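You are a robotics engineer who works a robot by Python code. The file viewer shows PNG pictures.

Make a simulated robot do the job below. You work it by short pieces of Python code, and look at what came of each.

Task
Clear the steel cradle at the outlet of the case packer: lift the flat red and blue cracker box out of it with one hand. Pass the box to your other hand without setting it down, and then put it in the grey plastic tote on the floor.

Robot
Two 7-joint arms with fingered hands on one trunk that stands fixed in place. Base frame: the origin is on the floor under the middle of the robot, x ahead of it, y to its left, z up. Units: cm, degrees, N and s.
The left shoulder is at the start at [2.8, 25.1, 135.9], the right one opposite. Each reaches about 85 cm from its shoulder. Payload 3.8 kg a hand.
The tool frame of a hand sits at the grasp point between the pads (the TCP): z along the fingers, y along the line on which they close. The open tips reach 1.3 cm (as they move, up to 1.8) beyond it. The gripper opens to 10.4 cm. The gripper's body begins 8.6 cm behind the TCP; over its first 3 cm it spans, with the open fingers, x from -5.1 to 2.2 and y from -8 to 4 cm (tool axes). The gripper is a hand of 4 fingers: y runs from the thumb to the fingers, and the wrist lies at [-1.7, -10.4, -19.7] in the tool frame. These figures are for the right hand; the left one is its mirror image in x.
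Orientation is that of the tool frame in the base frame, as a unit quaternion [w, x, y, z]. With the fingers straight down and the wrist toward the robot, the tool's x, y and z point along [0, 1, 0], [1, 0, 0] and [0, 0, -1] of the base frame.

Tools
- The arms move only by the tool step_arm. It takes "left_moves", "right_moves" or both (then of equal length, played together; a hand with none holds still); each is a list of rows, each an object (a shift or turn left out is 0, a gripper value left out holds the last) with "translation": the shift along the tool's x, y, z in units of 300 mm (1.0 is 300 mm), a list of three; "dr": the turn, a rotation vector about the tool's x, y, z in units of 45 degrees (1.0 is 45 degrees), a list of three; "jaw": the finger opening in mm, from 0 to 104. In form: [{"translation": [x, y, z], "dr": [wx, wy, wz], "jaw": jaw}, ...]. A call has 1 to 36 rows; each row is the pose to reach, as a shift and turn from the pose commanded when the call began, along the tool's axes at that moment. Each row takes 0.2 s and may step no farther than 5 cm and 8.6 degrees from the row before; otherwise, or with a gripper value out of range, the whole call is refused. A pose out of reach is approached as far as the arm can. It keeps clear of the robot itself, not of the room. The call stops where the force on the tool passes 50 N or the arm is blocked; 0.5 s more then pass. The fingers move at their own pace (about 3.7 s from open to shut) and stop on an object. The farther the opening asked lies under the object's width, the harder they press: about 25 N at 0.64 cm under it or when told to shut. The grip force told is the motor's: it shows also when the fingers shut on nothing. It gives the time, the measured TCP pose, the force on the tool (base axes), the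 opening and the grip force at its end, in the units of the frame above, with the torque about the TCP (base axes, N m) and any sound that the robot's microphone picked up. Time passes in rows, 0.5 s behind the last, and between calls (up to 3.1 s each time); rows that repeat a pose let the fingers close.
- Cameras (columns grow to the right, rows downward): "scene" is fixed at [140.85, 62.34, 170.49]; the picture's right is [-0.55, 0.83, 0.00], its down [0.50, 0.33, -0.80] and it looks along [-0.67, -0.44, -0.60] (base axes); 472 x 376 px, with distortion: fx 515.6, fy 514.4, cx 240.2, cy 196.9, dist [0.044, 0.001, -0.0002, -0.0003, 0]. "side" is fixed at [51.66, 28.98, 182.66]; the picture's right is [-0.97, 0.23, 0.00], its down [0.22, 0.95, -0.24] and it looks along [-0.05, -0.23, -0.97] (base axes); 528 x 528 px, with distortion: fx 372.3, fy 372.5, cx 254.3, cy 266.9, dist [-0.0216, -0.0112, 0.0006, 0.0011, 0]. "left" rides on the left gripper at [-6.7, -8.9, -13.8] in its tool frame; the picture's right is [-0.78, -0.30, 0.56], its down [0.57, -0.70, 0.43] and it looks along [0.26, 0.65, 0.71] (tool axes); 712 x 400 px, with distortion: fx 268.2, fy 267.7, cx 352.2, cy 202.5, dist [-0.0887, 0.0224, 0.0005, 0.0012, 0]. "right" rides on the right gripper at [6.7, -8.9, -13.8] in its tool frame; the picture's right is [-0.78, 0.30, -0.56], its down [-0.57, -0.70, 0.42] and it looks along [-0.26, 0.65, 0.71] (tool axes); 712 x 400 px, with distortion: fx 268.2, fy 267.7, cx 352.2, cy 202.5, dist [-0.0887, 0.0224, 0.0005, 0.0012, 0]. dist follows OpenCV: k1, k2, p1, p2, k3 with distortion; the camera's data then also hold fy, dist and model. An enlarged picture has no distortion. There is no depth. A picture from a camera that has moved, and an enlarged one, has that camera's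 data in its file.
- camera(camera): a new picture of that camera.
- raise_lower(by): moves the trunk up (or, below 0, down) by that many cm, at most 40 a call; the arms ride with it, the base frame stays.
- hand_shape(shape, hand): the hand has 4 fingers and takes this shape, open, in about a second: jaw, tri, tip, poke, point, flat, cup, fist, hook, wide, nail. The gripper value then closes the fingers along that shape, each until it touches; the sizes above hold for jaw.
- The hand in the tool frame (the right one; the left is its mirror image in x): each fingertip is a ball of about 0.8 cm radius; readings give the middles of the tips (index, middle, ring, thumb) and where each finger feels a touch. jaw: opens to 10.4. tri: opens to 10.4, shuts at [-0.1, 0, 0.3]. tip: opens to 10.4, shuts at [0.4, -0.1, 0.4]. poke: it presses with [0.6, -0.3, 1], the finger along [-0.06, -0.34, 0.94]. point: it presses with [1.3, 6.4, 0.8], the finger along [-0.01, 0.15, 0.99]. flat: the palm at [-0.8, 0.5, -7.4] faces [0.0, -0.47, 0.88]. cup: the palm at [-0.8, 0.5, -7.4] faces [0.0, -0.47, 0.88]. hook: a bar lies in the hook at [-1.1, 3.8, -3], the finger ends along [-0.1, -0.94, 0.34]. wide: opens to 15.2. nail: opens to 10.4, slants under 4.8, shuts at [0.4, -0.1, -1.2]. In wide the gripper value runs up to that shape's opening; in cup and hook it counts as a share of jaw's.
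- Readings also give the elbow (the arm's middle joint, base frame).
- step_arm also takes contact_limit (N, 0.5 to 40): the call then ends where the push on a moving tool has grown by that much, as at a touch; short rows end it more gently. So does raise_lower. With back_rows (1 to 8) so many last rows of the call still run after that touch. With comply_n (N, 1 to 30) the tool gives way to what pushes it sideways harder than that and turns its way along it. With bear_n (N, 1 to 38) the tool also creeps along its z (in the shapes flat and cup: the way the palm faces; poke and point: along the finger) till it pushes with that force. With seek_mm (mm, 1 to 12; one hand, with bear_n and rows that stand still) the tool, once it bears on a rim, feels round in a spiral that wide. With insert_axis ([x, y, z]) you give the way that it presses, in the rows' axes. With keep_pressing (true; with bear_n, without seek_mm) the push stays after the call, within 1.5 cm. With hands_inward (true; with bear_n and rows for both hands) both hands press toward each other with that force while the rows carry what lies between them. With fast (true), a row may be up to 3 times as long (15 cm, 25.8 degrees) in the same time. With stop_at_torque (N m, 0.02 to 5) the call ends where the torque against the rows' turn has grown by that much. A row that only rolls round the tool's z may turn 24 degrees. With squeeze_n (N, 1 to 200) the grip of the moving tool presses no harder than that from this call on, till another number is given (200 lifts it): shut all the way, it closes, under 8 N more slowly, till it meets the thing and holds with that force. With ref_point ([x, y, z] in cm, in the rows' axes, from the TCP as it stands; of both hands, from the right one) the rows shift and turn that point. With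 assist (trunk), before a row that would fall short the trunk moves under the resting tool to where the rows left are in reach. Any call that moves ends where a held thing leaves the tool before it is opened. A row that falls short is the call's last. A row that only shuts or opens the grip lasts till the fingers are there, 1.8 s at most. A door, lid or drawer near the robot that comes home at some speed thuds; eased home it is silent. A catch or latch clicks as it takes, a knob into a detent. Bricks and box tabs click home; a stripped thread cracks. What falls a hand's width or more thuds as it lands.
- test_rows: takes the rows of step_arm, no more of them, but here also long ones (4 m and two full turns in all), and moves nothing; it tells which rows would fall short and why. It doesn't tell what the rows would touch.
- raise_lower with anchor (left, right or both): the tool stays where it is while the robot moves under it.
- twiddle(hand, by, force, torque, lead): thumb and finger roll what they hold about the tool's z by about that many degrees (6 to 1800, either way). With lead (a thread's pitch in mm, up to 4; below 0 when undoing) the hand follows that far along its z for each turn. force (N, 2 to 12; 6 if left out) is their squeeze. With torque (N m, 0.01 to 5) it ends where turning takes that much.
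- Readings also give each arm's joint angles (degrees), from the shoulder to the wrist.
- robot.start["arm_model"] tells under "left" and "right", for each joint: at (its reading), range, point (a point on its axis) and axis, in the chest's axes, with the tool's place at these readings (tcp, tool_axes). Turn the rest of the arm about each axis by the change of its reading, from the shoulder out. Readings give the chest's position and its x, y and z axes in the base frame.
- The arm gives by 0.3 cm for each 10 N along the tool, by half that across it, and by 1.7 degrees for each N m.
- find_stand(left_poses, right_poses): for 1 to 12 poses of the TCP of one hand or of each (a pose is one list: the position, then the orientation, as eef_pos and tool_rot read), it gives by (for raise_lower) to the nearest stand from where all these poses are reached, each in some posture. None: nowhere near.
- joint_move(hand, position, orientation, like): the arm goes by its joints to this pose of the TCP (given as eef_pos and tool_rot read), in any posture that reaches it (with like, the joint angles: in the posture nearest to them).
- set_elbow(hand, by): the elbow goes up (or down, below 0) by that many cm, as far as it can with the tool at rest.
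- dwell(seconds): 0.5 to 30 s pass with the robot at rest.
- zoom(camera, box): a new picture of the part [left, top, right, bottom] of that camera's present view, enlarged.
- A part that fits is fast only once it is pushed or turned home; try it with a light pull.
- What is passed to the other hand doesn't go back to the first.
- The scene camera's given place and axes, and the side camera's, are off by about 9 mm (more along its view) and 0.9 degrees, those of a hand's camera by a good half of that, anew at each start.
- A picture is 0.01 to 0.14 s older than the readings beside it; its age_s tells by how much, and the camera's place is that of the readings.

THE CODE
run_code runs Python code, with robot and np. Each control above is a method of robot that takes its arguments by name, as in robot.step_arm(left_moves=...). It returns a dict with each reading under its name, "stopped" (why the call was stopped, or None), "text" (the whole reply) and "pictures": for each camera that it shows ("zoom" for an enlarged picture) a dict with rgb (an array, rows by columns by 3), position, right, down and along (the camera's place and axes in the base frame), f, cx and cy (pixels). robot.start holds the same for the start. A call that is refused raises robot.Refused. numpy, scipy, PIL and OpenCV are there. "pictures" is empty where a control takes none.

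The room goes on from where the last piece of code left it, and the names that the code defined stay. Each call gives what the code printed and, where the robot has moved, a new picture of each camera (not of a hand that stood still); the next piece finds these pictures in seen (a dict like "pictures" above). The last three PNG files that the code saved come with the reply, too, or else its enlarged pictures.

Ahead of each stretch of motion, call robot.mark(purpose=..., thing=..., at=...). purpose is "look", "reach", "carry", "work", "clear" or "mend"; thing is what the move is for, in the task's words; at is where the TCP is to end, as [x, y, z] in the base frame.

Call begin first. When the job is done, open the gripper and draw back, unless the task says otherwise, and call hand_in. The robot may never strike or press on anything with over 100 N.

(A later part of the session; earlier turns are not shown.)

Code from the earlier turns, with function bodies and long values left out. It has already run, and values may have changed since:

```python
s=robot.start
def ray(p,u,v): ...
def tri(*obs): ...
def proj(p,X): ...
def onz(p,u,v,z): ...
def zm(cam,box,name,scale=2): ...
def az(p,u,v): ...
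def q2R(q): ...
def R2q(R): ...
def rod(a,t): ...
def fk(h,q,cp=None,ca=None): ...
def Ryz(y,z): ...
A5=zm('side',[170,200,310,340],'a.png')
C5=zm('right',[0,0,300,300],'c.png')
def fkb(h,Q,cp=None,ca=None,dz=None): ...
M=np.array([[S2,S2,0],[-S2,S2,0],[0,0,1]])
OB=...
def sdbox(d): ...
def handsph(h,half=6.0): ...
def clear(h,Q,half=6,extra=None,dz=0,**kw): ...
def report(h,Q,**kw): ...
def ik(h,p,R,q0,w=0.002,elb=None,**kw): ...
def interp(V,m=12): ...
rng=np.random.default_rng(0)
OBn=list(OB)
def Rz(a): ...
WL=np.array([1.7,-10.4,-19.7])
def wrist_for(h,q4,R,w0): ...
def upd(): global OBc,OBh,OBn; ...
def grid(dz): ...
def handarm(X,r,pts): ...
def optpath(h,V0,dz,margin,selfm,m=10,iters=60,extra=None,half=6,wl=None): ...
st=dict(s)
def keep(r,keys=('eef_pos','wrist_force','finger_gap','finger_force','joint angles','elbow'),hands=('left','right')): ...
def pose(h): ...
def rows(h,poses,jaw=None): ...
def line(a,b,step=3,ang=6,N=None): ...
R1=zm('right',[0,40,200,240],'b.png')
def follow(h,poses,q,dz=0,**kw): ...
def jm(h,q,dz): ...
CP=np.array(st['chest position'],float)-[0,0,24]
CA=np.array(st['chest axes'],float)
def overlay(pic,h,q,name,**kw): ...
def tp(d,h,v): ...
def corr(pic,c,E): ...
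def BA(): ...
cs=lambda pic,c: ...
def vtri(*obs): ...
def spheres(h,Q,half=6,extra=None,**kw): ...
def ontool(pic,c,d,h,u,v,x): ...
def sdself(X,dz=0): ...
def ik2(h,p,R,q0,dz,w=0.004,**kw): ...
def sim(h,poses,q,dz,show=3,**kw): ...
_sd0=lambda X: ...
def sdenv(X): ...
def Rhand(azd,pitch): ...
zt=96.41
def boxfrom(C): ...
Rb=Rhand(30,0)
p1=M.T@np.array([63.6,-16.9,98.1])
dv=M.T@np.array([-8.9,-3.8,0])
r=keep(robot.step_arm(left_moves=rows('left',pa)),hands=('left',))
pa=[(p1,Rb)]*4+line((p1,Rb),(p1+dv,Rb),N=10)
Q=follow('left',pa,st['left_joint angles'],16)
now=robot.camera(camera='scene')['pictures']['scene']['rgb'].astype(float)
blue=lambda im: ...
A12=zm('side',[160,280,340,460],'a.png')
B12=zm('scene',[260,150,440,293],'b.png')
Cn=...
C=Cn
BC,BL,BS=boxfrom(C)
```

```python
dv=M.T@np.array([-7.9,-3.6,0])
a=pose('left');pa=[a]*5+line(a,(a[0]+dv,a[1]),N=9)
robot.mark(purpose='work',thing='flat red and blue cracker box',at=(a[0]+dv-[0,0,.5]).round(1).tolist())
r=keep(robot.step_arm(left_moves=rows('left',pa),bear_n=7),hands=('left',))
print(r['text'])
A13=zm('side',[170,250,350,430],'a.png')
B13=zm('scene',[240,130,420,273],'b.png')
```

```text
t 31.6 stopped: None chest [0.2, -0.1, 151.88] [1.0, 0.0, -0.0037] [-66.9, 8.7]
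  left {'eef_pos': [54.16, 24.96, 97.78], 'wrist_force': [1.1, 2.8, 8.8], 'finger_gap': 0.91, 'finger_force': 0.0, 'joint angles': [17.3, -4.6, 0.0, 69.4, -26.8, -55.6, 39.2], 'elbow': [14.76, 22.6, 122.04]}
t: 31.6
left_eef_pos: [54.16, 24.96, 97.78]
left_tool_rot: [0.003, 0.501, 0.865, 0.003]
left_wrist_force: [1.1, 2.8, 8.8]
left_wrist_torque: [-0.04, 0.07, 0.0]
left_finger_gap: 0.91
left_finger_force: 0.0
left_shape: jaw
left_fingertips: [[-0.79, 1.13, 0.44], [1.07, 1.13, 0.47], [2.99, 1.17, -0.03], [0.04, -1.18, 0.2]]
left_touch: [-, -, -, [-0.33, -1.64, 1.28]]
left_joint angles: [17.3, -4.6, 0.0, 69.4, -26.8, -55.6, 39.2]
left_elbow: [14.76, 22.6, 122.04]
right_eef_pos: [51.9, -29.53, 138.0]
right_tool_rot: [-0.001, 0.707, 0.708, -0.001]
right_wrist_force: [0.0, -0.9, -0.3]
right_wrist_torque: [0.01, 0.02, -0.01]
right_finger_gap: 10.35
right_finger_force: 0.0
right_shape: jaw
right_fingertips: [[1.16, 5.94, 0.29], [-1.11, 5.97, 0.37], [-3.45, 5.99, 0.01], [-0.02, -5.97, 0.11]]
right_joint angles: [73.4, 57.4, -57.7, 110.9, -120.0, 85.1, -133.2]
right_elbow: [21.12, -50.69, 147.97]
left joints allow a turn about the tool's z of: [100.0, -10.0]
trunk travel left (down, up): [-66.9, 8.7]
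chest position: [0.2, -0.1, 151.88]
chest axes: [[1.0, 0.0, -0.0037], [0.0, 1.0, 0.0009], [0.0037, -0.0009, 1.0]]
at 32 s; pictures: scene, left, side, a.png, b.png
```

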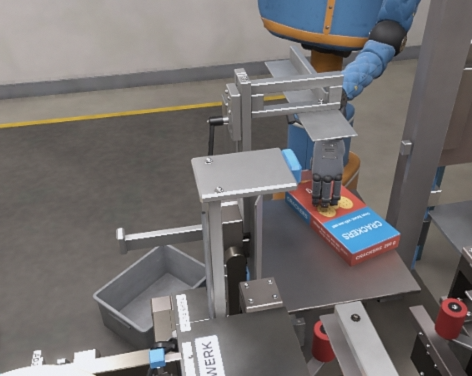

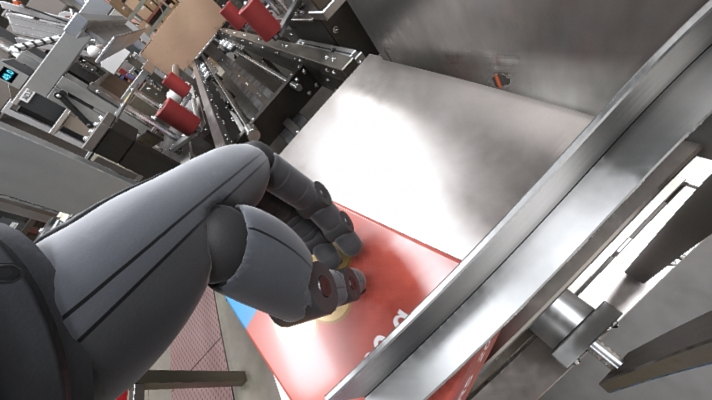

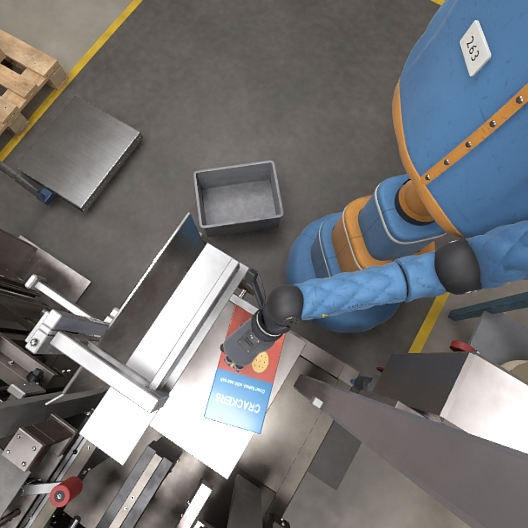

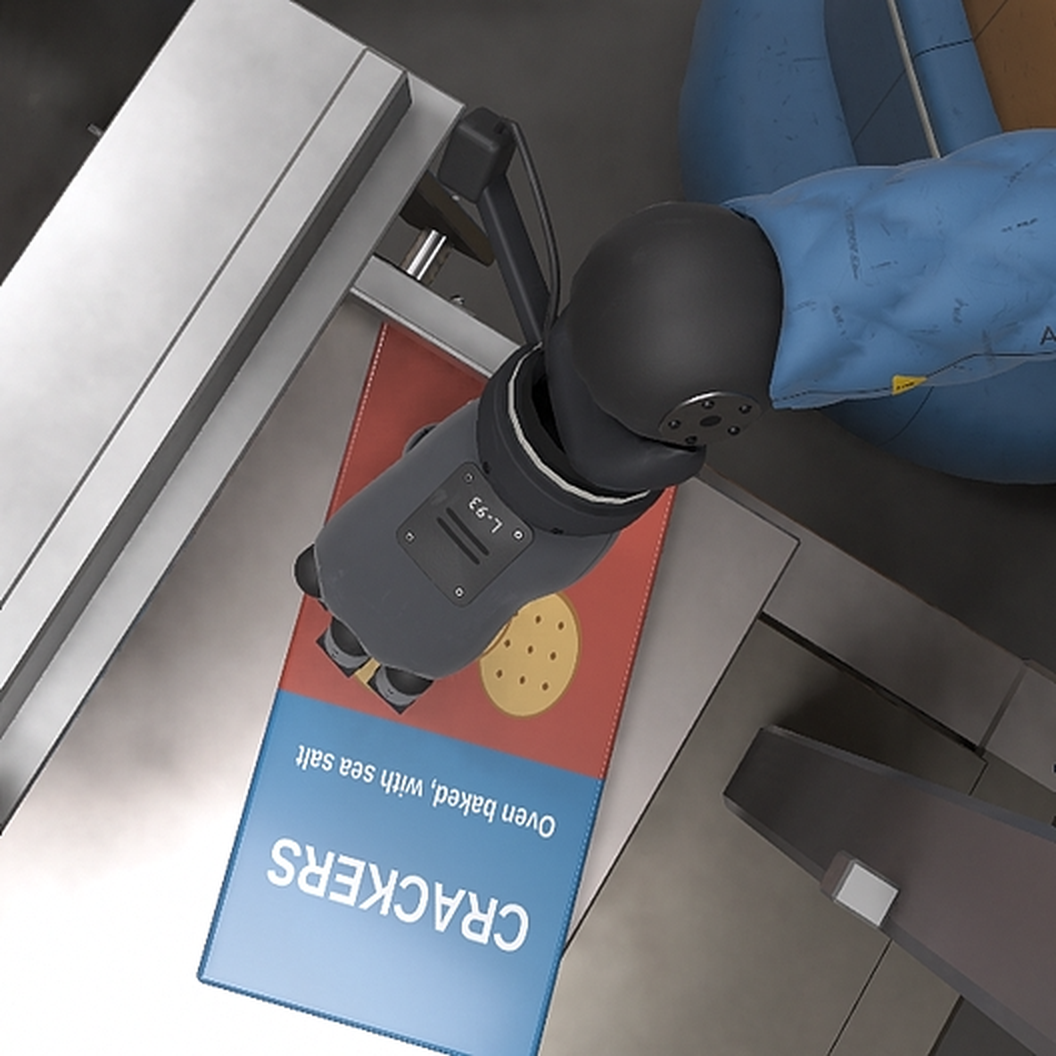

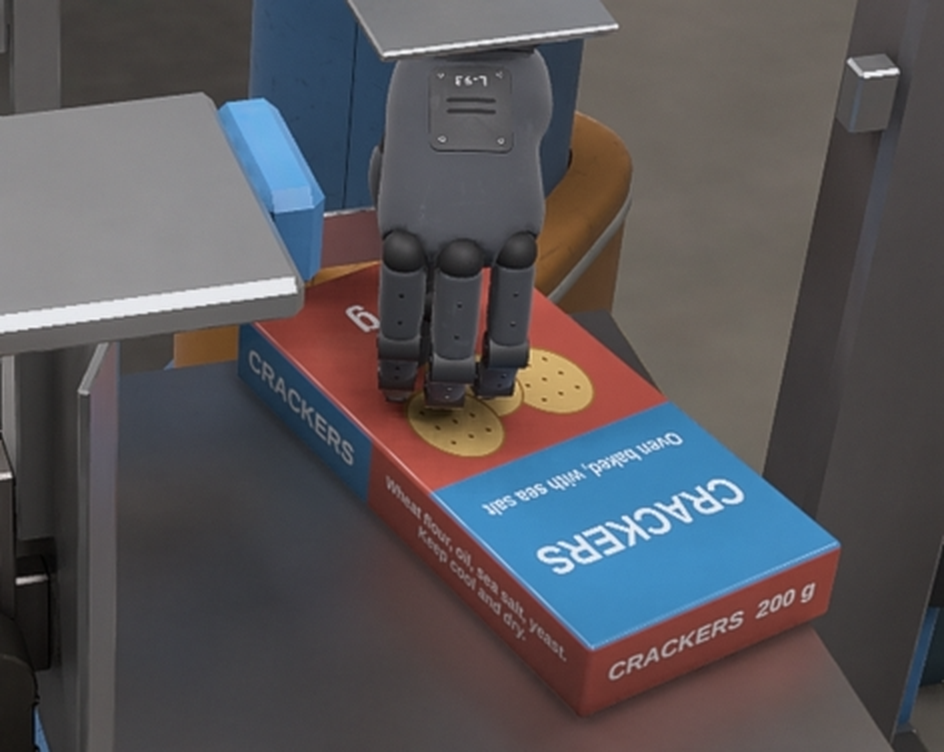

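```python
print(onz(cs(A13,'side'),196,979,zt),onz(cs(B13,'scene'),843,544,zt))
Rh=Rhand(60,-10)
ftip=BC+14.6*BL+1.2*BS;ftip[2]=95.3
ph=ftip-Rh@np.array([0,5.9,0.35]);print(ph,[ (ph+Rh@np.array(t)).round(1) for t in s['left_fingertips']],[ ((ph+Rh@np.array(t)-BC)@np.c_[BL,BS]).round(1) for t in s['left_fingertips']])
a=pose('left');a1=(a[0]+[0.3,0.5,1.0],a[1])
pa=[a1]+line(a1,(ph+[0,0,3.2],Rh),N=13)
Q=follow('left',pa,st['left_joint angles'],16);print(Q[::3].round(0),Q[-1].round(0),fkb('left',Q[-1],dz=16)[2][0,[3,5]],report('left',Q,dz=16,half=4),report('left',Q[-1],dz=12.8))
print(robot.test_rows(left_moves=rows('left',pa))['text'])
Q2=follow('left',line((ph,Rh),(ph-9.2*BL,Rh),N=5),Q[-1],12.8);print(Q2[-1].round(0),report('left',Q2,dz=12.8))
```

```text
[65.68 38.56 96.41] [54.3  44.72 96.41]
[58.99199611 37.5914617  96.66920696] [array([62.9, 41.9, 95.3]), array([61. , 43.2, 95.2]), array([58.9, 44.4, 95.7]), array([56. , 32.4, 97.6])] [array([14.5,  2.4]), array([14.7,  0.1]), array([14.8, -2.3]), array([2.9, 0.9])]
[[ 18.  -4.   0.  70. -26. -57.  38.]
 [ 22.  -3.   4.  66. -26. -59.  42.]
 [ 27.  -2.   7.  60. -27. -61.  46.]
 [ 33.  -0.  10.  52. -28. -63.  50.]
 [ 40.   3.  12.  40. -28. -62.  56.]] [ 43.   4.  12.  35. -29. -61.  58.] [[ 26.07932187  27.69105033 130.32360766]
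 [ 54.09715749  32.47735387 121.03873122]] ({'post': (3.4, 13, 5), 'ctrl': (3.3, 13, 3), 'guide': (6.8, 13, 8), 'stop': (1.7, 0, 19), 'plate': (4.8, 0, 24)}, 'self', array([-0.2, 24.3, 13.4])) ({'post': (3.4, 0, 5), 'ctrl': (2.9, 0, 2), 'plate': (1.6, 0, 24)}, 'self', array([ 2.5, 24.3, 16.4]))
every row is in reach
left fingertips at the last pose, as now bent (base frame): [[59.9, 38.1, 98.7], [58.3, 39.1, 98.7], [56.7, 40.1, 99.1], [58.1, 36.5, 99.3]]
[ 29.  -6.   9.  60. -32. -73.  59.] ({'post': (4.9, 0, 6), 'ctrl': (3.8, 0, 3), 'stop': (3.3, 4, 20), 'plate': (1.6, 0, 22)}, 'self', array([ 0. , 24.4, 13.9]))
at 32 s; pictures: scene, side
```

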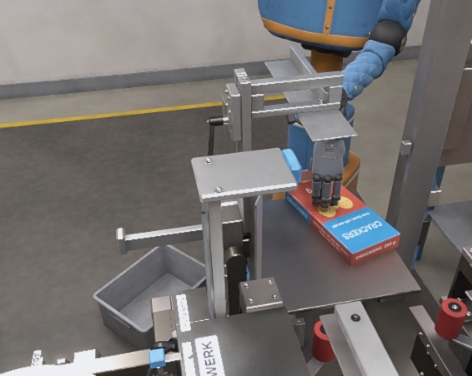

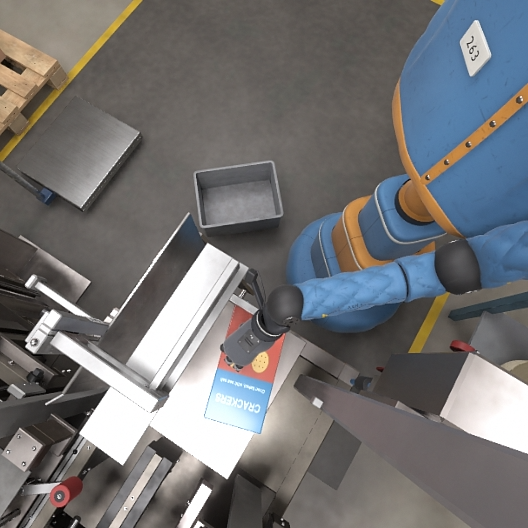

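```python
a1=(a[0]+[0.3,0.5,1.3],a[1])
pa=[a1]+line(a1,(ph+[0,0,3.4],Rh),N=15)
robot.mark(purpose='mend',thing='flat red and blue cracker box',at=ph.round(1).tolist())
r=keep(robot.step_arm(left_moves=rows('left',pa,jaw=[8]+[104]*15)),hands=('left',))
if not r['stopped']:
    by=ph[2]-st['left_eef_pos'][2];print(by)
    r=keep(robot.raise_lower(by=float(by),contact_limit=6),keys=('eef_pos','wrist_force','finger_gap','fingertips','touch','joint angles','elbow'),hands=('left',))
    print([tp(st,'left',t).round(1) for t in st['left_fingertips']])
B14=zm('scene',[260,150,440,293],'b.png')
```

```text
t 35.3 stopped: None chest [0.46, -0.21, 151.89] [1.0, 0.0, -0.0047] [-66.9, 8.7]
  left {'eef_pos': [58.68, 37.41, 99.43], 'wrist_force': [-0.2, 0.7, -0.4], 'finger_gap': 9.58, 'finger_force': 0.1, 'joint angles': [41.3, 9.3, -6.1, 36.6, -13.5, -64.4, 64.4], 'elbow': [25.38, 30.02, 130.02]}
-2.760793038210849
t 37.9 stopped: None chest [0.53, -0.04, 149.19] [1.0, 0.0, -0.0057] [-64.2, 11.4]
  left {'eef_pos': [58.81, 37.5, 96.71], 'wrist_force': [0.0, 0.9, 0.1], 'finger_gap': 9.61, 'fingertips': [[-1.26, 5.47, 0.41], [1.15, 5.89, 0.43], [3.52, 5.99, -0.06], [-0.06, -5.95, 0.12]], 'touch': [[-1.22, 4.36, -0.45], None, None, None], 'joint angles': [41.2, 7.3, 0.0, 36.9, -18.7, -64.1, 62.1], 'elbow': [25.44, 29.3, 126.98]}
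[array([62.5, 41.5, 95.3]), array([60.6, 43. , 95.3]), array([58.7, 44.4, 95.7]), array([55.9, 32.4, 97.6])]
at 38 s; pictures: scene, right, left, side, b.png
```

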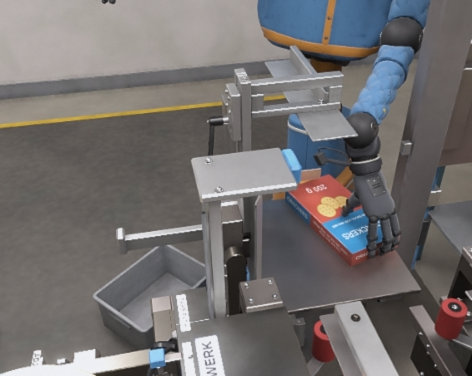

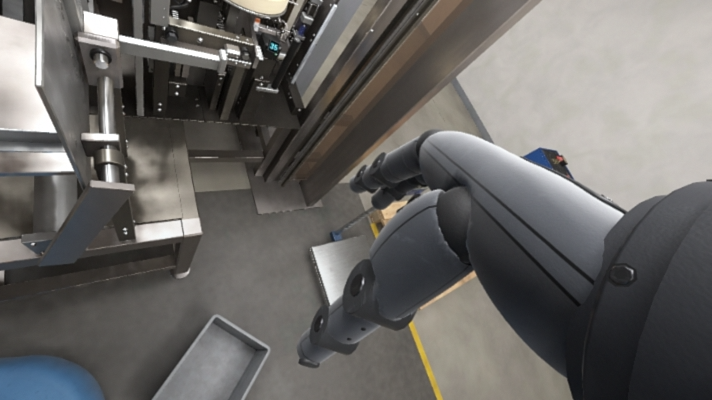

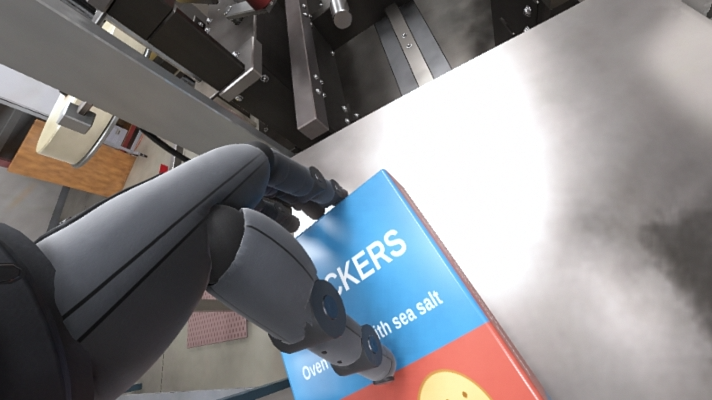

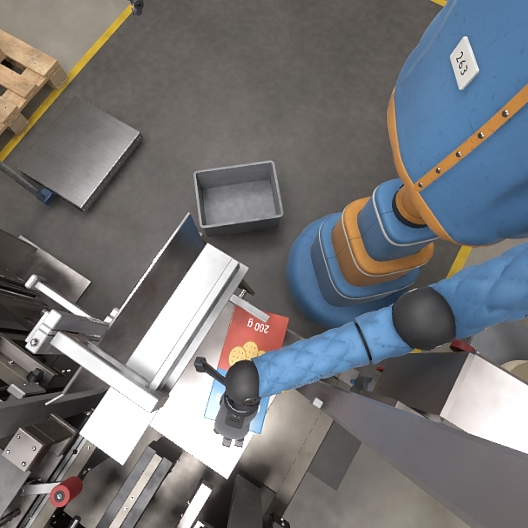

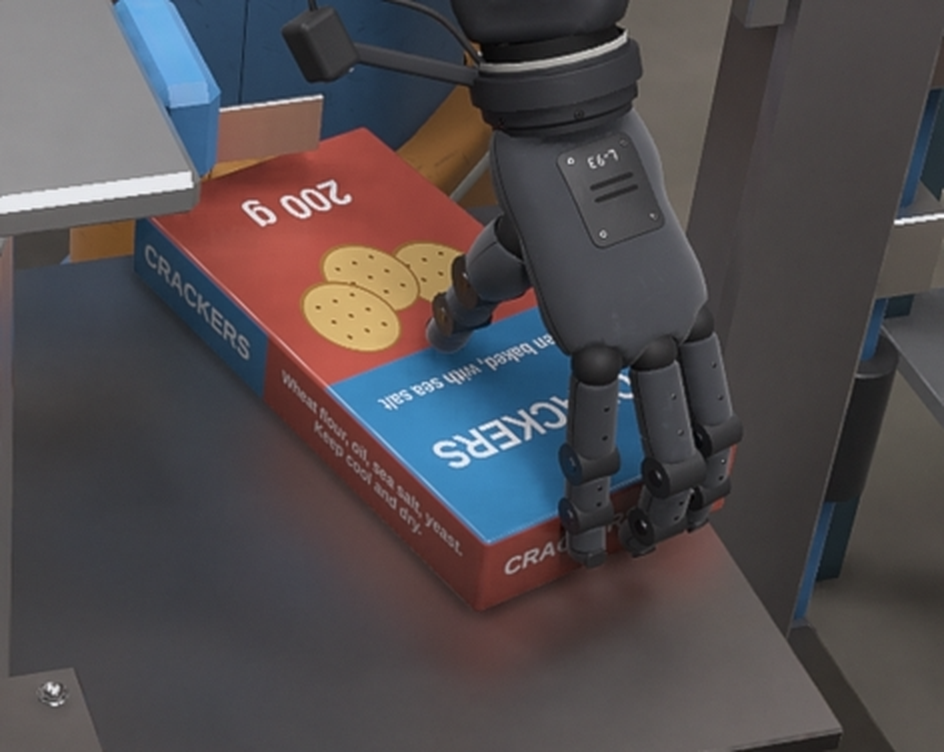

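```python
a=pose('left');dv=-8.5*(Rz(63)@[1,0,0])
pa=line(a,(a[0]+dv,a[1]),N=9)
Q2=follow('left',pa,st['left_joint angles'],13.3);print(Q2[-1].round(0),report('left',Q2,dz=13.3))
robot.mark(purpose='work',thing='flat red and blue cracker box',at=(a[0]+dv).round(1).tolist())
r=keep(robot.step_arm(left_moves=rows('left',pa),contact_limit=10),keys=('eef_pos','wrist_force','finger_gap','touch','joint angles','elbow'),hands=('left',))
A15=zm('side',[170,250,350,430],'a.png')
B15=zm('scene',[240,130,420,273],'b.png')
```

```text
[ 30.   1.  -2.  57. -22. -75.  66.] ({'post': (3.0, 0, 5), 'blk': (7.0, 0, 6), 'ctrl': (2.1, 0, 3), 'estop': (6.2, 8, 3), 'mount': (6.2, 0, 4), 'stop': (3.9, 8, 20), 'plate': (1.6, 1, 22)}, 'self', array([ 1.2, 24.6, 15. ]))
t 42.5 stopped: None chest [0.49, -0.14, 149.07] [1.0, 0.0, -0.0055] [-64.2, 11.4]
  left {'eef_pos': [54.8, 29.93, 96.79], 'wrist_force': [-0.4, -0.2, 0.1], 'finger_gap': 9.7, 'touch': None, 'joint angles': [28.9, 1.8, -3.9, 58.9, -21.3, -75.9, 66.1], 'elbow': [20.46, 26.17, 122.1]}
at 44 s; pictures: scene, left, side, a.png, b.png
```

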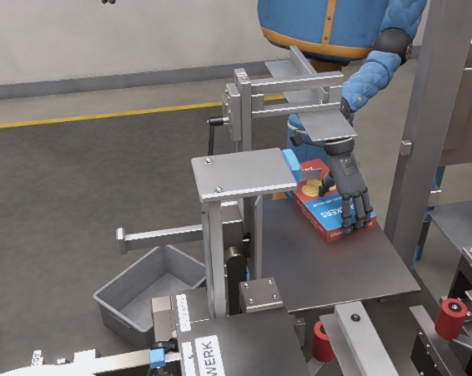

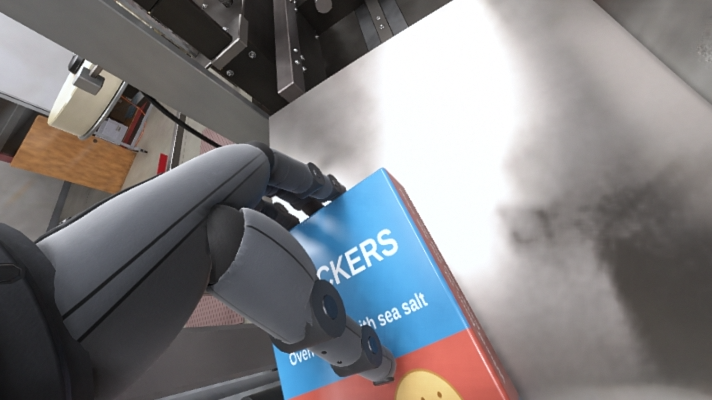

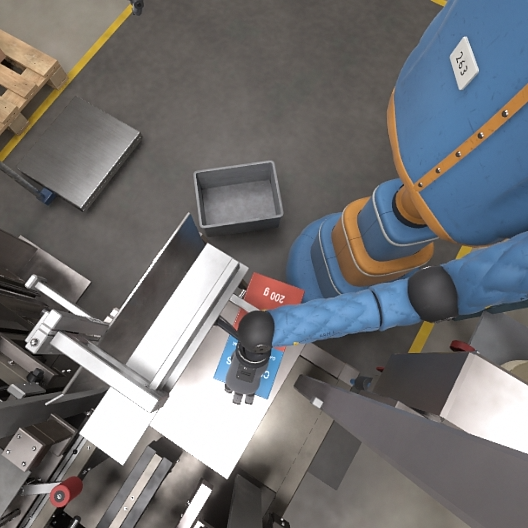

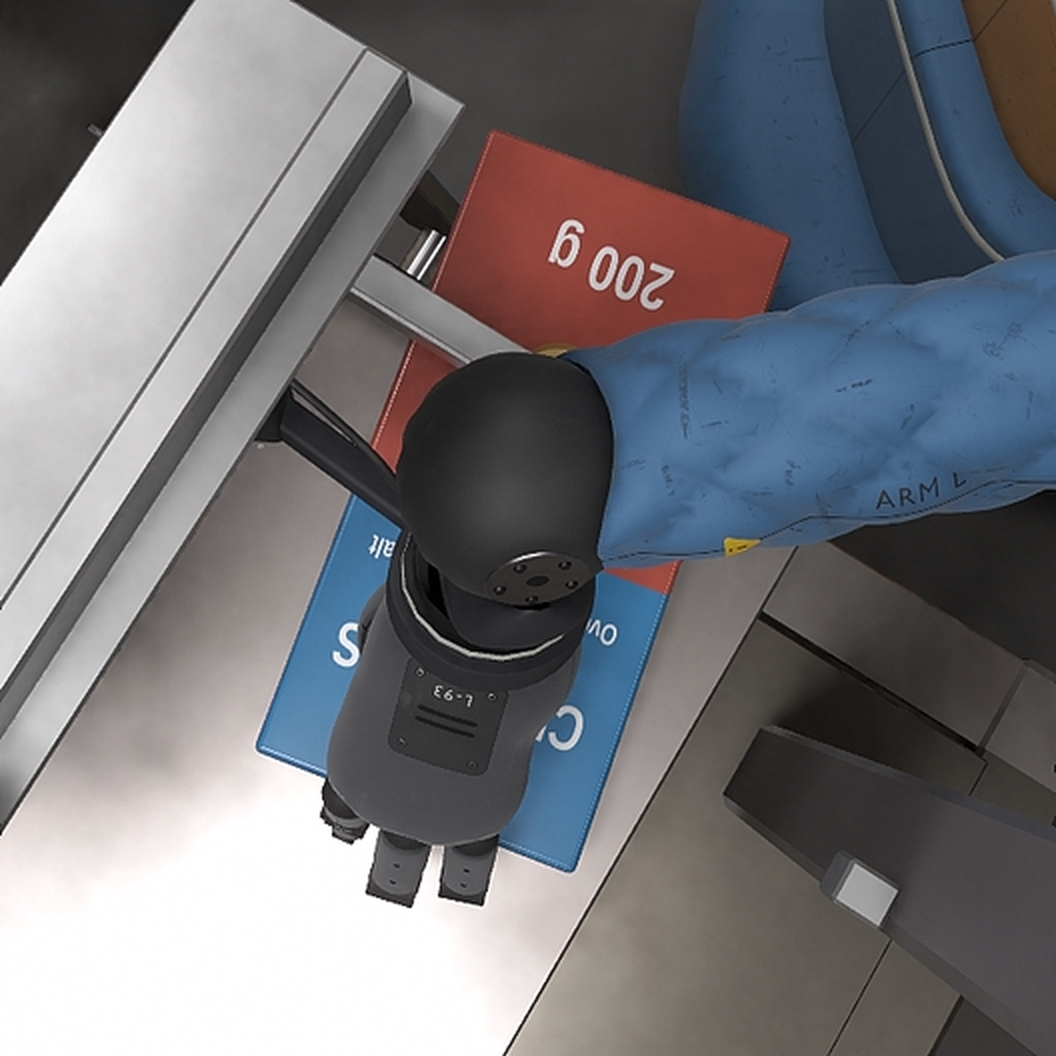

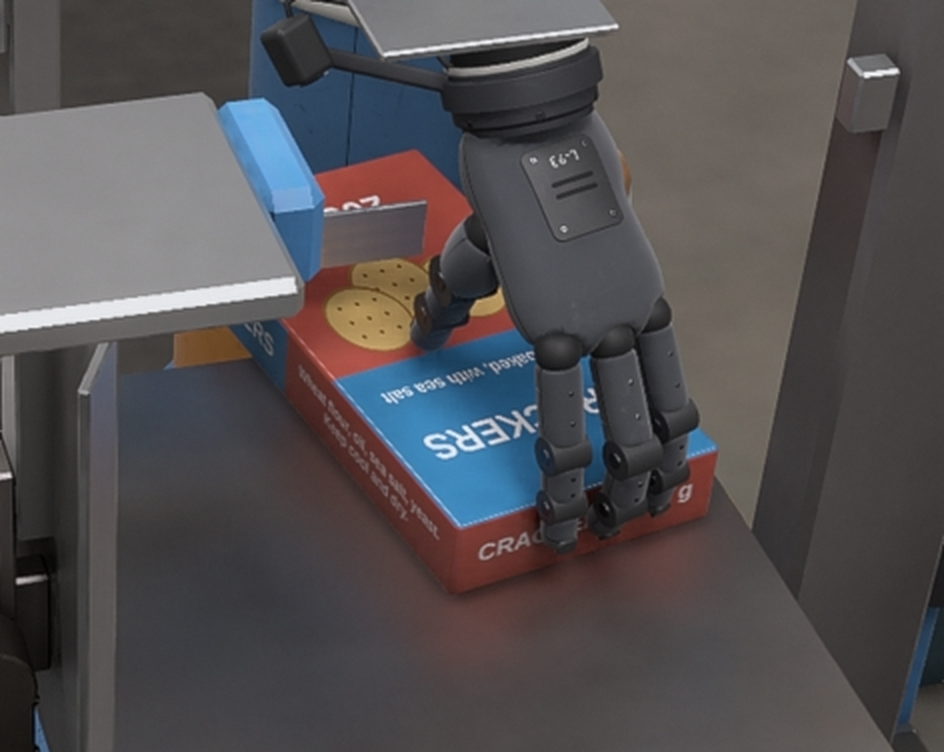

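```python
C={k:onz(cs(A15,'side'),*uv,zt) for k,uv in {'red_L':(791,239),'red_R':(492,129),'blue_L':(575,873),'blue_R':(254,750)}.items()}
BC,BL,BS=boxfrom(C);print(BC,M@BC,np.degrees(np.arctan2(BL[1],BL[0])),{k:(M@v).round(1) for k,v in C.items()})
print(onz(cs(B15,'scene'),415,149,zt),C['red_L'],st['left_fingertips'],st['left_finger_gap'])
for nm,obs in {'strut top in':[(cs(R1,'right'),477,688),(cs(C5,'right'),228,352)],'strut top out':[(cs(R1,'right'),633,693),(cs(C5,'right'),400,388)],'strut bot':[(cs(A5,'side'),640,700),(cs(C5,'right'),68,660)]}.items():
    x,e=tri(*obs);print(nm,x,(M@x).round(1),e)
OB['strut']=([39.5,-47,88],[42,-37.5,99.5]);OB['strut2']=([39.5,-43,76],[42,-32.5,88]);OB['strut3']=([39.5,-38,60],[42,-26.5,76]);OB['plate']=([47.6,-39,91],[82.5,-7.6,92.6]);OB['cyl']=([44,-36,55],[82,-20,72]);upd()
boxobs=[True]
def sdenv(X):
    d=_sd0(X);d[...,OBn.index('estop')]-=0.5
    if boxobs[0]: d[...,OBn.index('ceil')]=sdbox(np.abs((X-BC)@np.c_[BL,BS,[0,0,1]])-[13,6.4,1.95])
    return d
for azp in (-20,-10,0):
  for dz_ in (20,24):
    Rp=Ryz([0,0,-1],Rz(azp)@[1,0,0]);pp=BC-7.4*BL-2.6*BS
    print('pinch',azp,dz_,pp.round(1),M@pp)
    q,e=ik2('left',pp,Rp,[5,10,-30,55,100,0,90],dz_);print('  ',q.round(0),round(e,1),fkb('left',q,dz=dz_)[2][0,[3,5]].round(0).tolist(),report('left',q,dz=dz_,half=4.5))
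```

```text
[49.355  23.8525 94.5   ] [ 51.76551968 -18.03299069  94.5       ] 56.41458218324297 {'red_L': array([ 37.9, -14.3,  96.4]), 'red_R': array([ 40.3, -26.9,  96.4]), 'blue_L': array([63.1, -9.1, 96.4]), 'blue_R': array([ 65.7, -21.8,  96.4])}
[36.91 16.52 96.41] [36.88 16.69 96.41] [[-1.2, 6.15, 0.18], [1.06, 6.0, 0.36], [3.52, 5.99, -0.06], [-0.06, -5.95, 0.12]] 9.7
strut top in [ 57.37  -0.65 100.79] [ 40.1 -41.  100.8] [0.08, 0.08]
strut top out [61.08 -4.77 98.99] [ 39.8 -46.6  99. ] [0.08, 0.08]
strut bot [47.31  9.13 64.34] [ 39.9 -27.   64.3] [0.12, 0.12]
pinch -20 20 [43.1 19.1 94.5] [ 43.99732775 -16.94892698  94.5       ]
   [ -0.  20. -39.  65. 115.   7.  90.] 0.0 [[4.0, 34.0, 125.0], [24.0, 24.0, 105.0]] ({'ctrl': (4.6, 0, 6), 'estop': (0.5, 0, 5), 'btn': (5.9, 0, 4), 'valve': (4.6, 0, 16), 'stop': (2.1, 0, 20), 'plate': (1.6, 0, 22), 'ceil': (0.9, 0, 19)}, 'self', array([ 3.7, 27.8, 16.8]))
pinch -20 24 [43.1 19.1 94.5] [ 43.99732775 -16.94892698  94.5       ]
   [  0.   7. -18.  48. 143.  -9.  40.] 0.0 [[5.0, 28.0, 128.0], [24.0, 24.0, 105.0]] ({'ctrl': (6.1, 0, 7), 'estop': (3.7, 0, 6), 'valve': (4.7, 0, 16), 'stop': (2.0, 0, 20), 'plate': (1.6, 0, 22), 'ceil': (0.9, 0, 19)}, 'self', array([ 1.4, 26.8, 14.6]))
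pinch -10 20 [43.1 19.1 94.5] [ 43.99732775 -16.94892698  94.5       ]
   [ -3.  14. -33.  65. 118.  15.  84.] 0.0 [[3.0, 31.0, 124.0], [23.0, 21.0, 105.0]] ({'estop': (3.8, 0, 5), 'valve': (5.0, 0, 16), 'stop': (2.0, 0, 20), 'plate': (1.6, 0, 22), 'ceil': (0.5, 0, 15)}, 'self', array([ 2.5, 27.4, 15.6]))
pinch -10 24 [43.1 19.1 94.5] [ 43.99732775 -16.94892698  94.5       ]
   [  4.  12. -43.  48.  85.  17. 126.] 0.0 [[7.0, 30.0, 128.0], [23.0, 21.0, 105.0]] ({'estop': (3.2, 0, 5), 'valve': (5.0, 0, 16), 'stop': (2.0, 0, 20), 'plate': (1.6, 0, 22), 'ceil': (0.5, 0, 15)}, 'self', array([ 2.1, 27.1, 15.3]))
pinch 0 20 [43.1 19.1 94.5] [ 43.99732775 -16.94892698  94.5       ]
   [ -2.  10. -35.  64. 116.  25.  91.] 0.0 [[3.0, 29.0, 124.0], [23.0, 17.0, 105.0]] ({'estop': (5.9, 0, 5), 'valve': (6.6, 0, 16), 'stop': (2.0, 0, 20), 'plate': (1.7, 0, 22), 'ceil': (0.0, 0, 15)}, 'self', array([ 1.8, 27.1, 15. ]))
pinch 0 24 [43.1 19.1 94.5] [ 43.99732775 -16.94892698  94.5       ]
   [  7.  10. -51.  46. 104.  29. 119.] 0.0 [[8.0, 28.0, 128.0], [23.0, 17.0, 105.0]] ({'estop': (4.9, 0, 5), 'valve': (6.6, 0, 16), 'stop': (2.0, 0, 20), 'plate': (1.7, 0, 22), 'ceil': (0.0, 0, 15)}, 'self', array([ 1.6, 26.8, 14.9]))
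at 44 s; pictures: none, as the robot has not moved
```

```python
dz=24
azp=-11
Rp=Ryz([0,0,-1],Rz(azp)@[1,0,0]);pp=BC-7.6*BL-3.0*BS;wp=pp+Rp@WL
Rpp=Rz(-28)@Rp;ppp=wp+[-0.5,-2.5,0]-Rpp@WL
print(pp,wp,ppp,(ppp-BC)@BL)
qpp,e=ik2('left',ppp,Rpp,[5,10,-45,50,60,10,130],dz);print(qpp.round(0),e,report('left',qpp,dz=dz))
qn=np.array(st['left_joint angles']);print(report('left',qn,dz=24))
for seed in ([5,10,-45,50,20,0,160],[5,10,-45,50,60,10,130],[5,10,-45,50,100,10,90],[5,10,-45,50,140,10,50],[5,15,-60,50,60,10,130]):
    q,e=ik('left',ppp-[0,0,dz],Rpp,seed,w=0.01);print(q.round(0),round(e,2),fkb('left',q,dz=dz)[2][0,3].round(1),report('left',interp([qn,q],30),dz=dz))
```

```text
[42.65164928 19.18076702 94.5       ] [ 22.98921847  21.27093801 104.9       ] [38.86883858  7.69447444 94.5       ] -19.261368013386658
[ 12.  16. -68.  49.  58.  13. 154.] 0.007975017148495647 ({'ctrl': (6.2, 0, 4), 'estop': (2.5, 0, 5), 'btn': (6.6, 0, 3), 'ceil': (3.1, 0, 14)}, 'self', array([ 2.6, 27.1, 15.9]))
({'ctrl': (4.8, 0, 3), 'guide': (2.0, 0, 16)}, 'self', array([ 1.2, 25.1, 15.1]))
[  8.  14. -56.  49.  31.  10. 171.] 0.03 [  7.9  30.1 128.4] ({'ctrl': (4.2, 13, 4), 'estop': (3.4, 29, 5), 'guide': (2.0, 0, 16), 'stop': (-2.2, 18, 14), 'plate': (-0.7, 17, 24), 'ceil': (-3.1, 17, 23), 'strut2': (6.3, 23, 22)}, 'self', array([ 1.2, 25.1, 15.1]))
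[ 12.  16. -67.  49.  58.  13. 153.] 0.05 [  9.5  31.  129. ] ({'ctrl': (3.8, 16, 4), 'estop': (2.5, 30, 5), 'btn': (6.6, 30, 3), 'guide': (1.9, 2, 8), 'strut': (6.7, 16, 20), 'stop': (-1.5, 16, 21), 'plate': (0.9, 15, 24), 'ceil': (-3.3, 18, 23), 'strut2': (4.9, 20, 24)}, 'self', array([ 1.2, 25.1, 15.1]))
[ 16.  17. -80.  49.  77.  17. 145.] 0.12 [ 11.5  31.7 129.6] ({'ctrl': (3.4, 20, 4), 'estop': (2.0, 30, 5), 'btn': (5.8, 30, 3), 'guide': (1.4, 4, 8), 'wall': (5.0, 16, 22), 'strut': (3.4, 18, 22), 'stop': (-2.4, 15, 21), 'plate': (2.9, 14, 24), 'ceil': (-1.2, 18, 23), 'strut2': (5.1, 19, 24)}, 'self', array([ 1.2, 25.1, 15.1]))
[  2.   8. -37.  49. 141. -10.  43.] 0.02 [  5.4  27.7 127.8] ({'ctrl': (4.7, 2, 3), 'estop': (4.9, 26, 5), 'guide': (2.0, 0, 16), 'wall': (6.3, 15, 22), 'strut': (4.0, 16, 22), 'stop': (-2.1, 10, 21), 'plate': (2.8, 9, 24), 'ceil': (-1.2, 10, 24)}, 'self', array([ 1.1, 25.1, 14.6]))
[ 12.  16. -70.  49.  62.  14. 151.] 0.04 [  9.9  31.2 129.1] ({'ctrl': (3.7, 17, 4), 'estop': (2.4, 30, 5), 'btn': (6.4, 30, 3), 'guide': (1.8, 3, 8), 'strut': (6.2, 19, 22), 'stop': (-1.7, 16, 21), 'plate': (1.3, 15, 24), 'ceil': (-2.9, 18, 23), 'strut2': (4.8, 20, 24)}, 'self', array([ 1.2, 25.1, 15.1]))
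at 44 s; pictures: none, as the robot has not moved
```

```python
corn=np.array([[a_,b_,c_] for a_ in (-13,13) for b_ in (-6.4,6.4) for c_ in (-1.95,1.95)])
edge=np.array([[a_,b_,c_] for a_ in np.linspace(-13,13,9) for b_ in (-6.4,0,6.4) for c_ in (-1.95,1.95)])
RB=np.c_[BL,-BS,[0,0,1]]
def outpath(sw,wend,N=12):
    return [((wp+(np.array(wend)-wp)*t)-(Rz(-sw*t)@Rp)@WL,Rz(-sw*t)@Rp) for t in np.linspace(0,1,N+1)[1:]]
boxobs[0]=False
qp,e=ik2('left',pp,Rp,[4,11,-42,48,85,17,126],dz);print(qp.round(0),report('left',qp,dz=dz,half=2.7))
for sw,wend in ((38,[16.8,16.8,105.7]),(30,[15.6,14.2,105.7]),(24,[15,12,105.7])):
    pa=outpath(sw,wend);Q=follow('left',pa,qp,dz);print(sw,Q[3::4].round(0),fkb('left',Q[-1],dz=dz)[2][0,3].round(0),report('left',Q,dz=dz,half=2.7),clear('left',Q[-1],dz=dz)[1][0,:10].min(-1).round(1))
    p_,R_=pa[-1];cc=p_+((BC+corn@RB.T-pp)@Rp)@R_.T;print((cc@M.T)[[5,7]].round(1))
boxobs[0]=True
for sw in (10,18):
    Rpp=Rz(-sw)@Rp;ppp=pp-11*BL
    Q=follow('left',line((pp,Rp),(ppp,Rpp),N=6),qp,dz);print(sw,Q[-1].round(0),(ppp+Rpp@WL).round(1),report('left',Q,dz=dz,half=5))
```

```text
[  4.  13. -43.  49.  84.  17. 127.] ({'estop': (2.9, 0, 5), 'valve': (4.7, 0, 16), 'stop': (2.7, 0, 20), 'plate': (1.7, 0, 22)}, 'self', array([ 2.2, 27.1, 15.5]))
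38 [[  3.  15. -51.  53.  78.  14. 129.]
 [  4.  17. -61.  57.  73.  13. 133.]
 [  7.  19. -72.  60.  67.  12. 137.]] [  7.  33. 129.] ({'estop': (3.1, 0, 5), 'btn': (6.1, 11, 3), 'valve': (5.3, 0, 16), 'stop': (3.9, 0, 20), 'plate': (3.2, 0, 22)}, 'self', array([ 2.3, 27.2, 10.9])) [ 3.2  4.8  7.1  9.2  9.3  8.6 10.3 13.  13.2 11.6]
[[ 38.3 -37.4  97.2]
 [ 44.  -25.9  97.2]]
30 [[  2.  13. -48.  54.  81.  15. 125.]
 [  0.  14. -53.  57.  77.  13. 124.]
 [ -1.  14. -59.  59.  74.  11. 123.]] [  3.  30. 128.] ({'estop': (3.3, 0, 5), 'valve': (5.3, 0, 16), 'stop': (4.0, 0, 20), 'plate': (3.2, 0, 22)}, 'self', array([ 2.2, 27.2, 10.4])) [ 2.2  3.2  4.9  6.2  6.4  6.5  9.  12.2 11.1 10.4]
[[ 40.7 -36.   97.2]
 [ 44.8 -23.9  97.2]]
24 [[  1.  12. -45.  54.  82.  15. 122.]
 [ -2.  11. -48.  57.  81.  14. 118.]
 [ -4.   9. -52.  58.  78.  12. 115.]] [  2.  28. 128.] ({'estop': (3.5, 0, 5), 'valve': (5.4, 0, 16), 'stop': (4.0, 0, 20), 'plate': (3.3, 0, 22)}, 'self', array([ 1.3, 26.9,  9.2])) [1.3 1.9 3.  3.8 4.3 5.2 8.4 9.9 9.2 9.7]
[[ 42.2 -34.9  97.2]
 [ 45.  -22.4  97.2]]
10 [ -2.  10. -47.  55.  82.  17. 120.] [ 17.6  15.5 104.9] ({'estop': (3.8, 0, 5), 'valve': (5.4, 0, 16), 'stop': (4.1, 0, 20), 'plate': (3.7, 0, 22), 'ceil': (1.1, 0, 19)}, 'self', array([ 1.6, 27. , 12.5]))
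18 [  2.  15. -55.  55.  76.  15. 130.] [ 18.5  18.1 104.9] ({'estop': (3.3, 0, 5), 'valve': (5.2, 0, 16), 'stop': (4.1, 0, 20), 'plate': (3.7, 0, 22), 'ceil': (1.1, 0, 19)}, 'self', array([ 2.3, 27.2, 14.2]))
at 44 s; pictures: none, as the robot has not moved
```

```python
Rpp=Rz(-20)@Rp;ppp=pp-11.5*BL
qpp=follow('left',line((pp,Rp),(ppp,Rpp),N=6),qp,dz)[-1]
robot.mark(purpose='reach',thing='flat red and blue cracker box',at=pp.round(1).tolist())
a=pose('left')
print(report('left',qn,dz=22))
res=[]
sm2=np.r_[1.5,2,3.5,4.5,np.full(21,6.)]
for i in range(14):
    Vi=np.array([qn,(qn+qpp)/2+[-15,0,0,40,0,0,-40]+rng.normal(0,1,7)*[5,3,8,8,30,15,30],qpp])
    res.append(optpath('left',Vi,dz,5.5,sm2,m=16,iters=50)[::-1])
res.sort(key=lambda a:a[0]);print([round(float(a[0]),1) for a in res])
V4=res[0][1]
print(V4.round(0));print(report('left',interp(V4,20),dz=dz))
X,r_,p,R,pts=spheres('left',interp(V4,20),dz=dz)
print(np.c_[p,pts[:,3],pts[:,5],(sdenv(X).min(-1)-r_).min(-1)][::2].round(1))
```

```text
({'ctrl': (4.4, 0, 3), 'guide': (2.1, 0, 8), 'stop': (6.0, 0, 20)}, 'self', array([ 1.2, 25.1, 15.1]))
[26.6, 26.6, 26.6, 26.6, 26.6, 26.6, 26.6, 26.6, 26.6, 26.6, 26.6, 26.7, 57.7, 57.9]
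[[ 29.   2.  -4.  59. -21. -76.  66.]
 [-21.  12. -19.  93. -81.  -3.  67.]
 [  3.  16. -57.  55.  74.  15. 132.]]
({'post': (6.1, 10, 11), 'blk': (5.4, 9, 13), 'ctrl': (4.2, 5, 4), 'estop': (4.5, 13, 5), 'guide': (2.0, 0, 16), 'stop': (5.1, 13, 20), 'ceil': (4.6, 38, 21)}, 'self', array([ 1.2, 25.1, 13.5]))
[[ 54.7  29.9 107.8  20.2  25.7 133.1  49.8  24.7 128.9   2. ]
 [ 54.5  31.9 106.7  17.9  26.2 131.6  47.3  24.7 126.6   4. ]
 [ 54.2  33.  106.2  15.3  26.7 130.4  44.6  24.7 124.5   4.2]
 [ 53.7  33.3 105.9  12.7  27.2 129.4  41.7  24.5 122.6   4.4]
 [ 52.9  32.8 105.9  10.   27.7 128.6  38.7  24.3 120.9   4.2]
 [ 51.7  31.3 105.9   7.3  28.2 128.1  35.6  24.  119.4   4.6]
 [ 50.1  29.1 105.8   4.5  28.7 127.8  32.4  23.6 118.2   4.5]
 [ 47.9  26.3 105.7   1.7  29.2 127.8  29.1  23.2 117.3   4.7]
 [ 45.   23.  105.4  -1.1  29.7 128.   25.7  22.7 116.6   4.8]
 [ 41.4  19.4 105.1  -3.8  30.1 128.4  22.3  22.2 116.2   5.2]
 [ 37.2  15.7 104.8  -6.5  30.6 129.2  18.8  21.6 116.1   5.9]
 [ 35.8  11.4 103.2  -5.3  30.7 128.9  19.   20.3 114.8   6.7]
 [ 34.6   7.7 102.4  -4.1  30.7 128.6  19.   19.2 113.6   6.3]
 [ 33.6   4.8 102.2  -2.9  30.8 128.4  19.   18.2 112.4   6.2]
 [ 33.    2.7 102.2  -1.7  30.8 128.3  18.9  17.5 111.3   6.1]
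 [ 33.    1.7 102.1  -0.6  30.9 128.1  18.8  16.9 110.1   6.4]
 [ 33.4   1.5 101.7   0.6  31.  128.1  18.7  16.7 109.    7. ]
 [ 34.1   2.3 100.7   1.8  31.  128.1  18.6  16.7 107.9   5.8]
 [ 34.9   4.   99.2   2.9  31.1 128.1  18.5  16.9 106.9   5.2]
 [ 35.7   6.4  97.    4.1  31.2 128.2  18.5  17.5 105.9   4.6]
 [ 36.3   9.6  94.5   5.2  31.3 128.3  18.6  18.3 104.9   4.5]]
at 44 s; pictures: none, as the robot has not moved
```

```python
r=keep(robot.raise_lower(by=9.8),hands=('left',))
def setchest():
    global CP,CA,dz
    dz=st['chest position'][2]-135.89;CP=np.array(st['chest position'],float)-[0,0,dz];CA=np.array(st['chest axes'],float)
setchest()
qp,e=ik('left',pp-[0,0,dz],Rp,qp)
qpp=follow('left',line((pp,Rp),(ppp,Rpp),N=6),qp,dz)[-1]
V4,c=optpath('left',np.array([st['left_joint angles'],V4[1],qpp]),dz,5.5,sm2,m=16,iters=50)
print(V4.round(0));rep=report('left',interp(V4,20)[2:],dz=dz);print(rep)
if not r['stopped'] and min(v[0] for v in rep[0].values())>2.5:
  for q in V4[1:]:
    r=jm('left',q,dz)
    err=np.abs(np.array(st['left_joint angles'])-q);print('err',err.round(1))
    if r['stopped'] or err[:4].max()>4 or err.max()>12: break
```

```text
t 47.4 stopped: None chest [0.43, -0.05, 158.95] [1.0, 0.0, -0.0027] [-74.0, 1.6]
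  left {'eef_pos': [55.06, 29.93, 106.48], 'wrist_force': [-0.3, 1.2, 0.6], 'finger_gap': 9.69, 'finger_force': 0.2, 'joint angles': [29.2, -3.0, 5.2, 58.3, -28.7, -73.5, 61.3], 'elbow': [20.79, 23.72, 132.63]}
[[ 29.  -3.   5.  58. -29. -74.  61.]
 [-17.  16. -26.  95. -66. -14.  53.]
 [  1.  16. -54.  59.  78.  13. 125.]]
({'post': (6.6, 8, 11), 'blk': (5.9, 7, 13), 'ctrl': (4.3, 7, 5), 'estop': (4.2, 12, 5), 'guide': (4.0, 0, 8), 'stop': (5.2, 15, 22), 'ceil': (4.5, 36, 21)}, 'self', array([ 0.7, 25.1, 13.7]))
t 50.3 stopped: None chest [0.13, -0.14, 158.94] [1.0, 0.0, -0.0015] [-74.0, 1.6]
  left {'eef_pos': [38.48, 14.9, 105.41], 'wrist_force': [0.8, 0.2, 0.6], 'finger_gap': 9.69, 'finger_force': 0.0, 'joint angles': [-18.1, 14.7, -25.0, 96.1, -63.8, -12.8, 49.8], 'elbow': [-5.13, 32.0, 128.0]}
err [0.9 1.1 1.4 0.6 2.2 1.  3.3]
t 54.6 stopped: None chest [0.14, -0.14, 158.97] [1.0, 0.0, -0.0016] [-74.0, 1.6]
  left {'eef_pos': [36.35, 9.53, 94.59], 'wrist_force': [0.0, -0.2, 0.3], 'finger_gap': 9.69, 'finger_force': 0.0, 'joint angles': [-0.6, 15.9, -51.4, 59.6, 78.1, 11.1, 122.8], 'elbow': [3.62, 31.79, 127.12]}
err [1.3 0.4 2.4 0.9 0.2 1.4 2. ]
at 55 s; pictures: scene, right, left, side
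```

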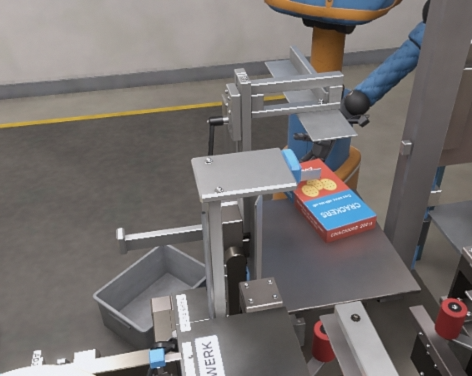

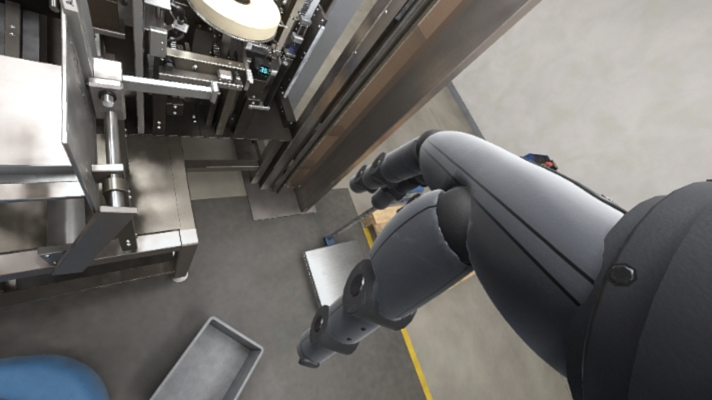

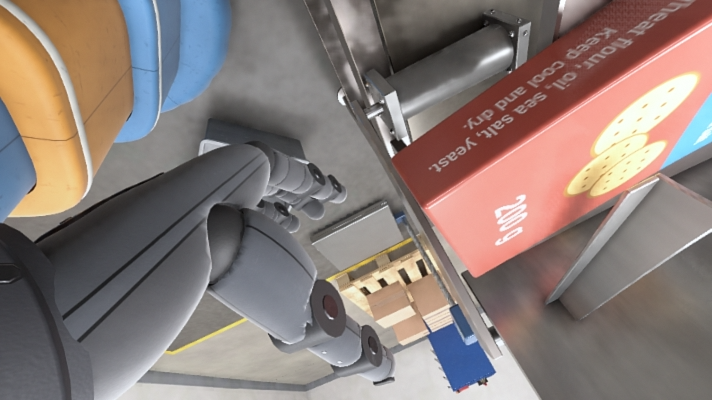

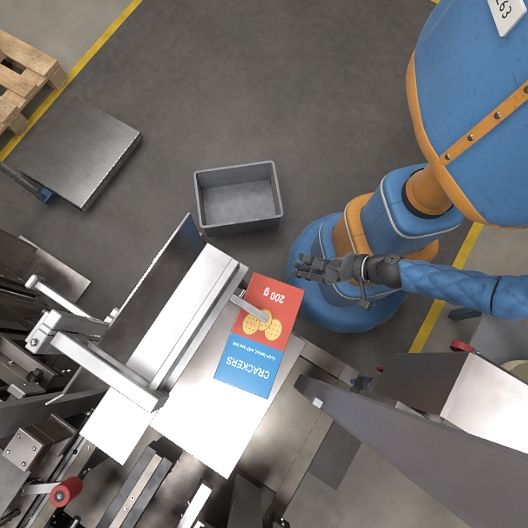

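```python
Lc=cs(seen['left'],'left')
print('pred top L, bottom L, top R',proj(Lc,[C['red_L'],C['red_L']-[0,0,3.85],C['red_R']]).round(0))
L7=zm('left',[330,130,600,285],'a.png');print(proj(cs(L7,'left'),[C['red_L'],C['red_L']-[0,0,3.85],C['red_R']]).round(0))
setchest()
pa=line(pose('left'),(pp,Rp),N=9)
Q=follow('left',pa,st['left_joint angles'],dz);print(Q[-1].round(0),report('left',Q,dz=dz,half=4.5))
print(robot.test_rows(left_moves=rows('left',pa))['text']);print(st['left_fingertips'])
```

```text
pred top L, bottom L, top R [[424. 214.]
 [391. 163.]
 [474. 282.]]
[[478. 426.]
 [316. 182.]
 [729. 760.]]
[  2.  12. -38.  52.  87.  15. 119.] ({'estop': (3.4, 8, 5), 'valve': (4.7, 8, 16), 'stop': (2.4, 8, 20), 'plate': (1.9, 8, 22), 'ceil': (0.9, 8, 19)}, 'self', array([ 2.2, 27. , 15.1]))
every row is in reach
left fingertips at the last pose, as now bent (base frame): [[43.1, 20.4, 88.6], [42.8, 18.1, 88.4], [41.9, 15.8, 88.4], [42.6, 19.3, 100.4]]
[[-1.22, 5.82, 0.29], [1.06, 6.0, 0.36], [3.52, 5.99, -0.06], [-0.06, -5.95, 0.12]]
at 58 s; pictures: scene, left, side, a.png
```

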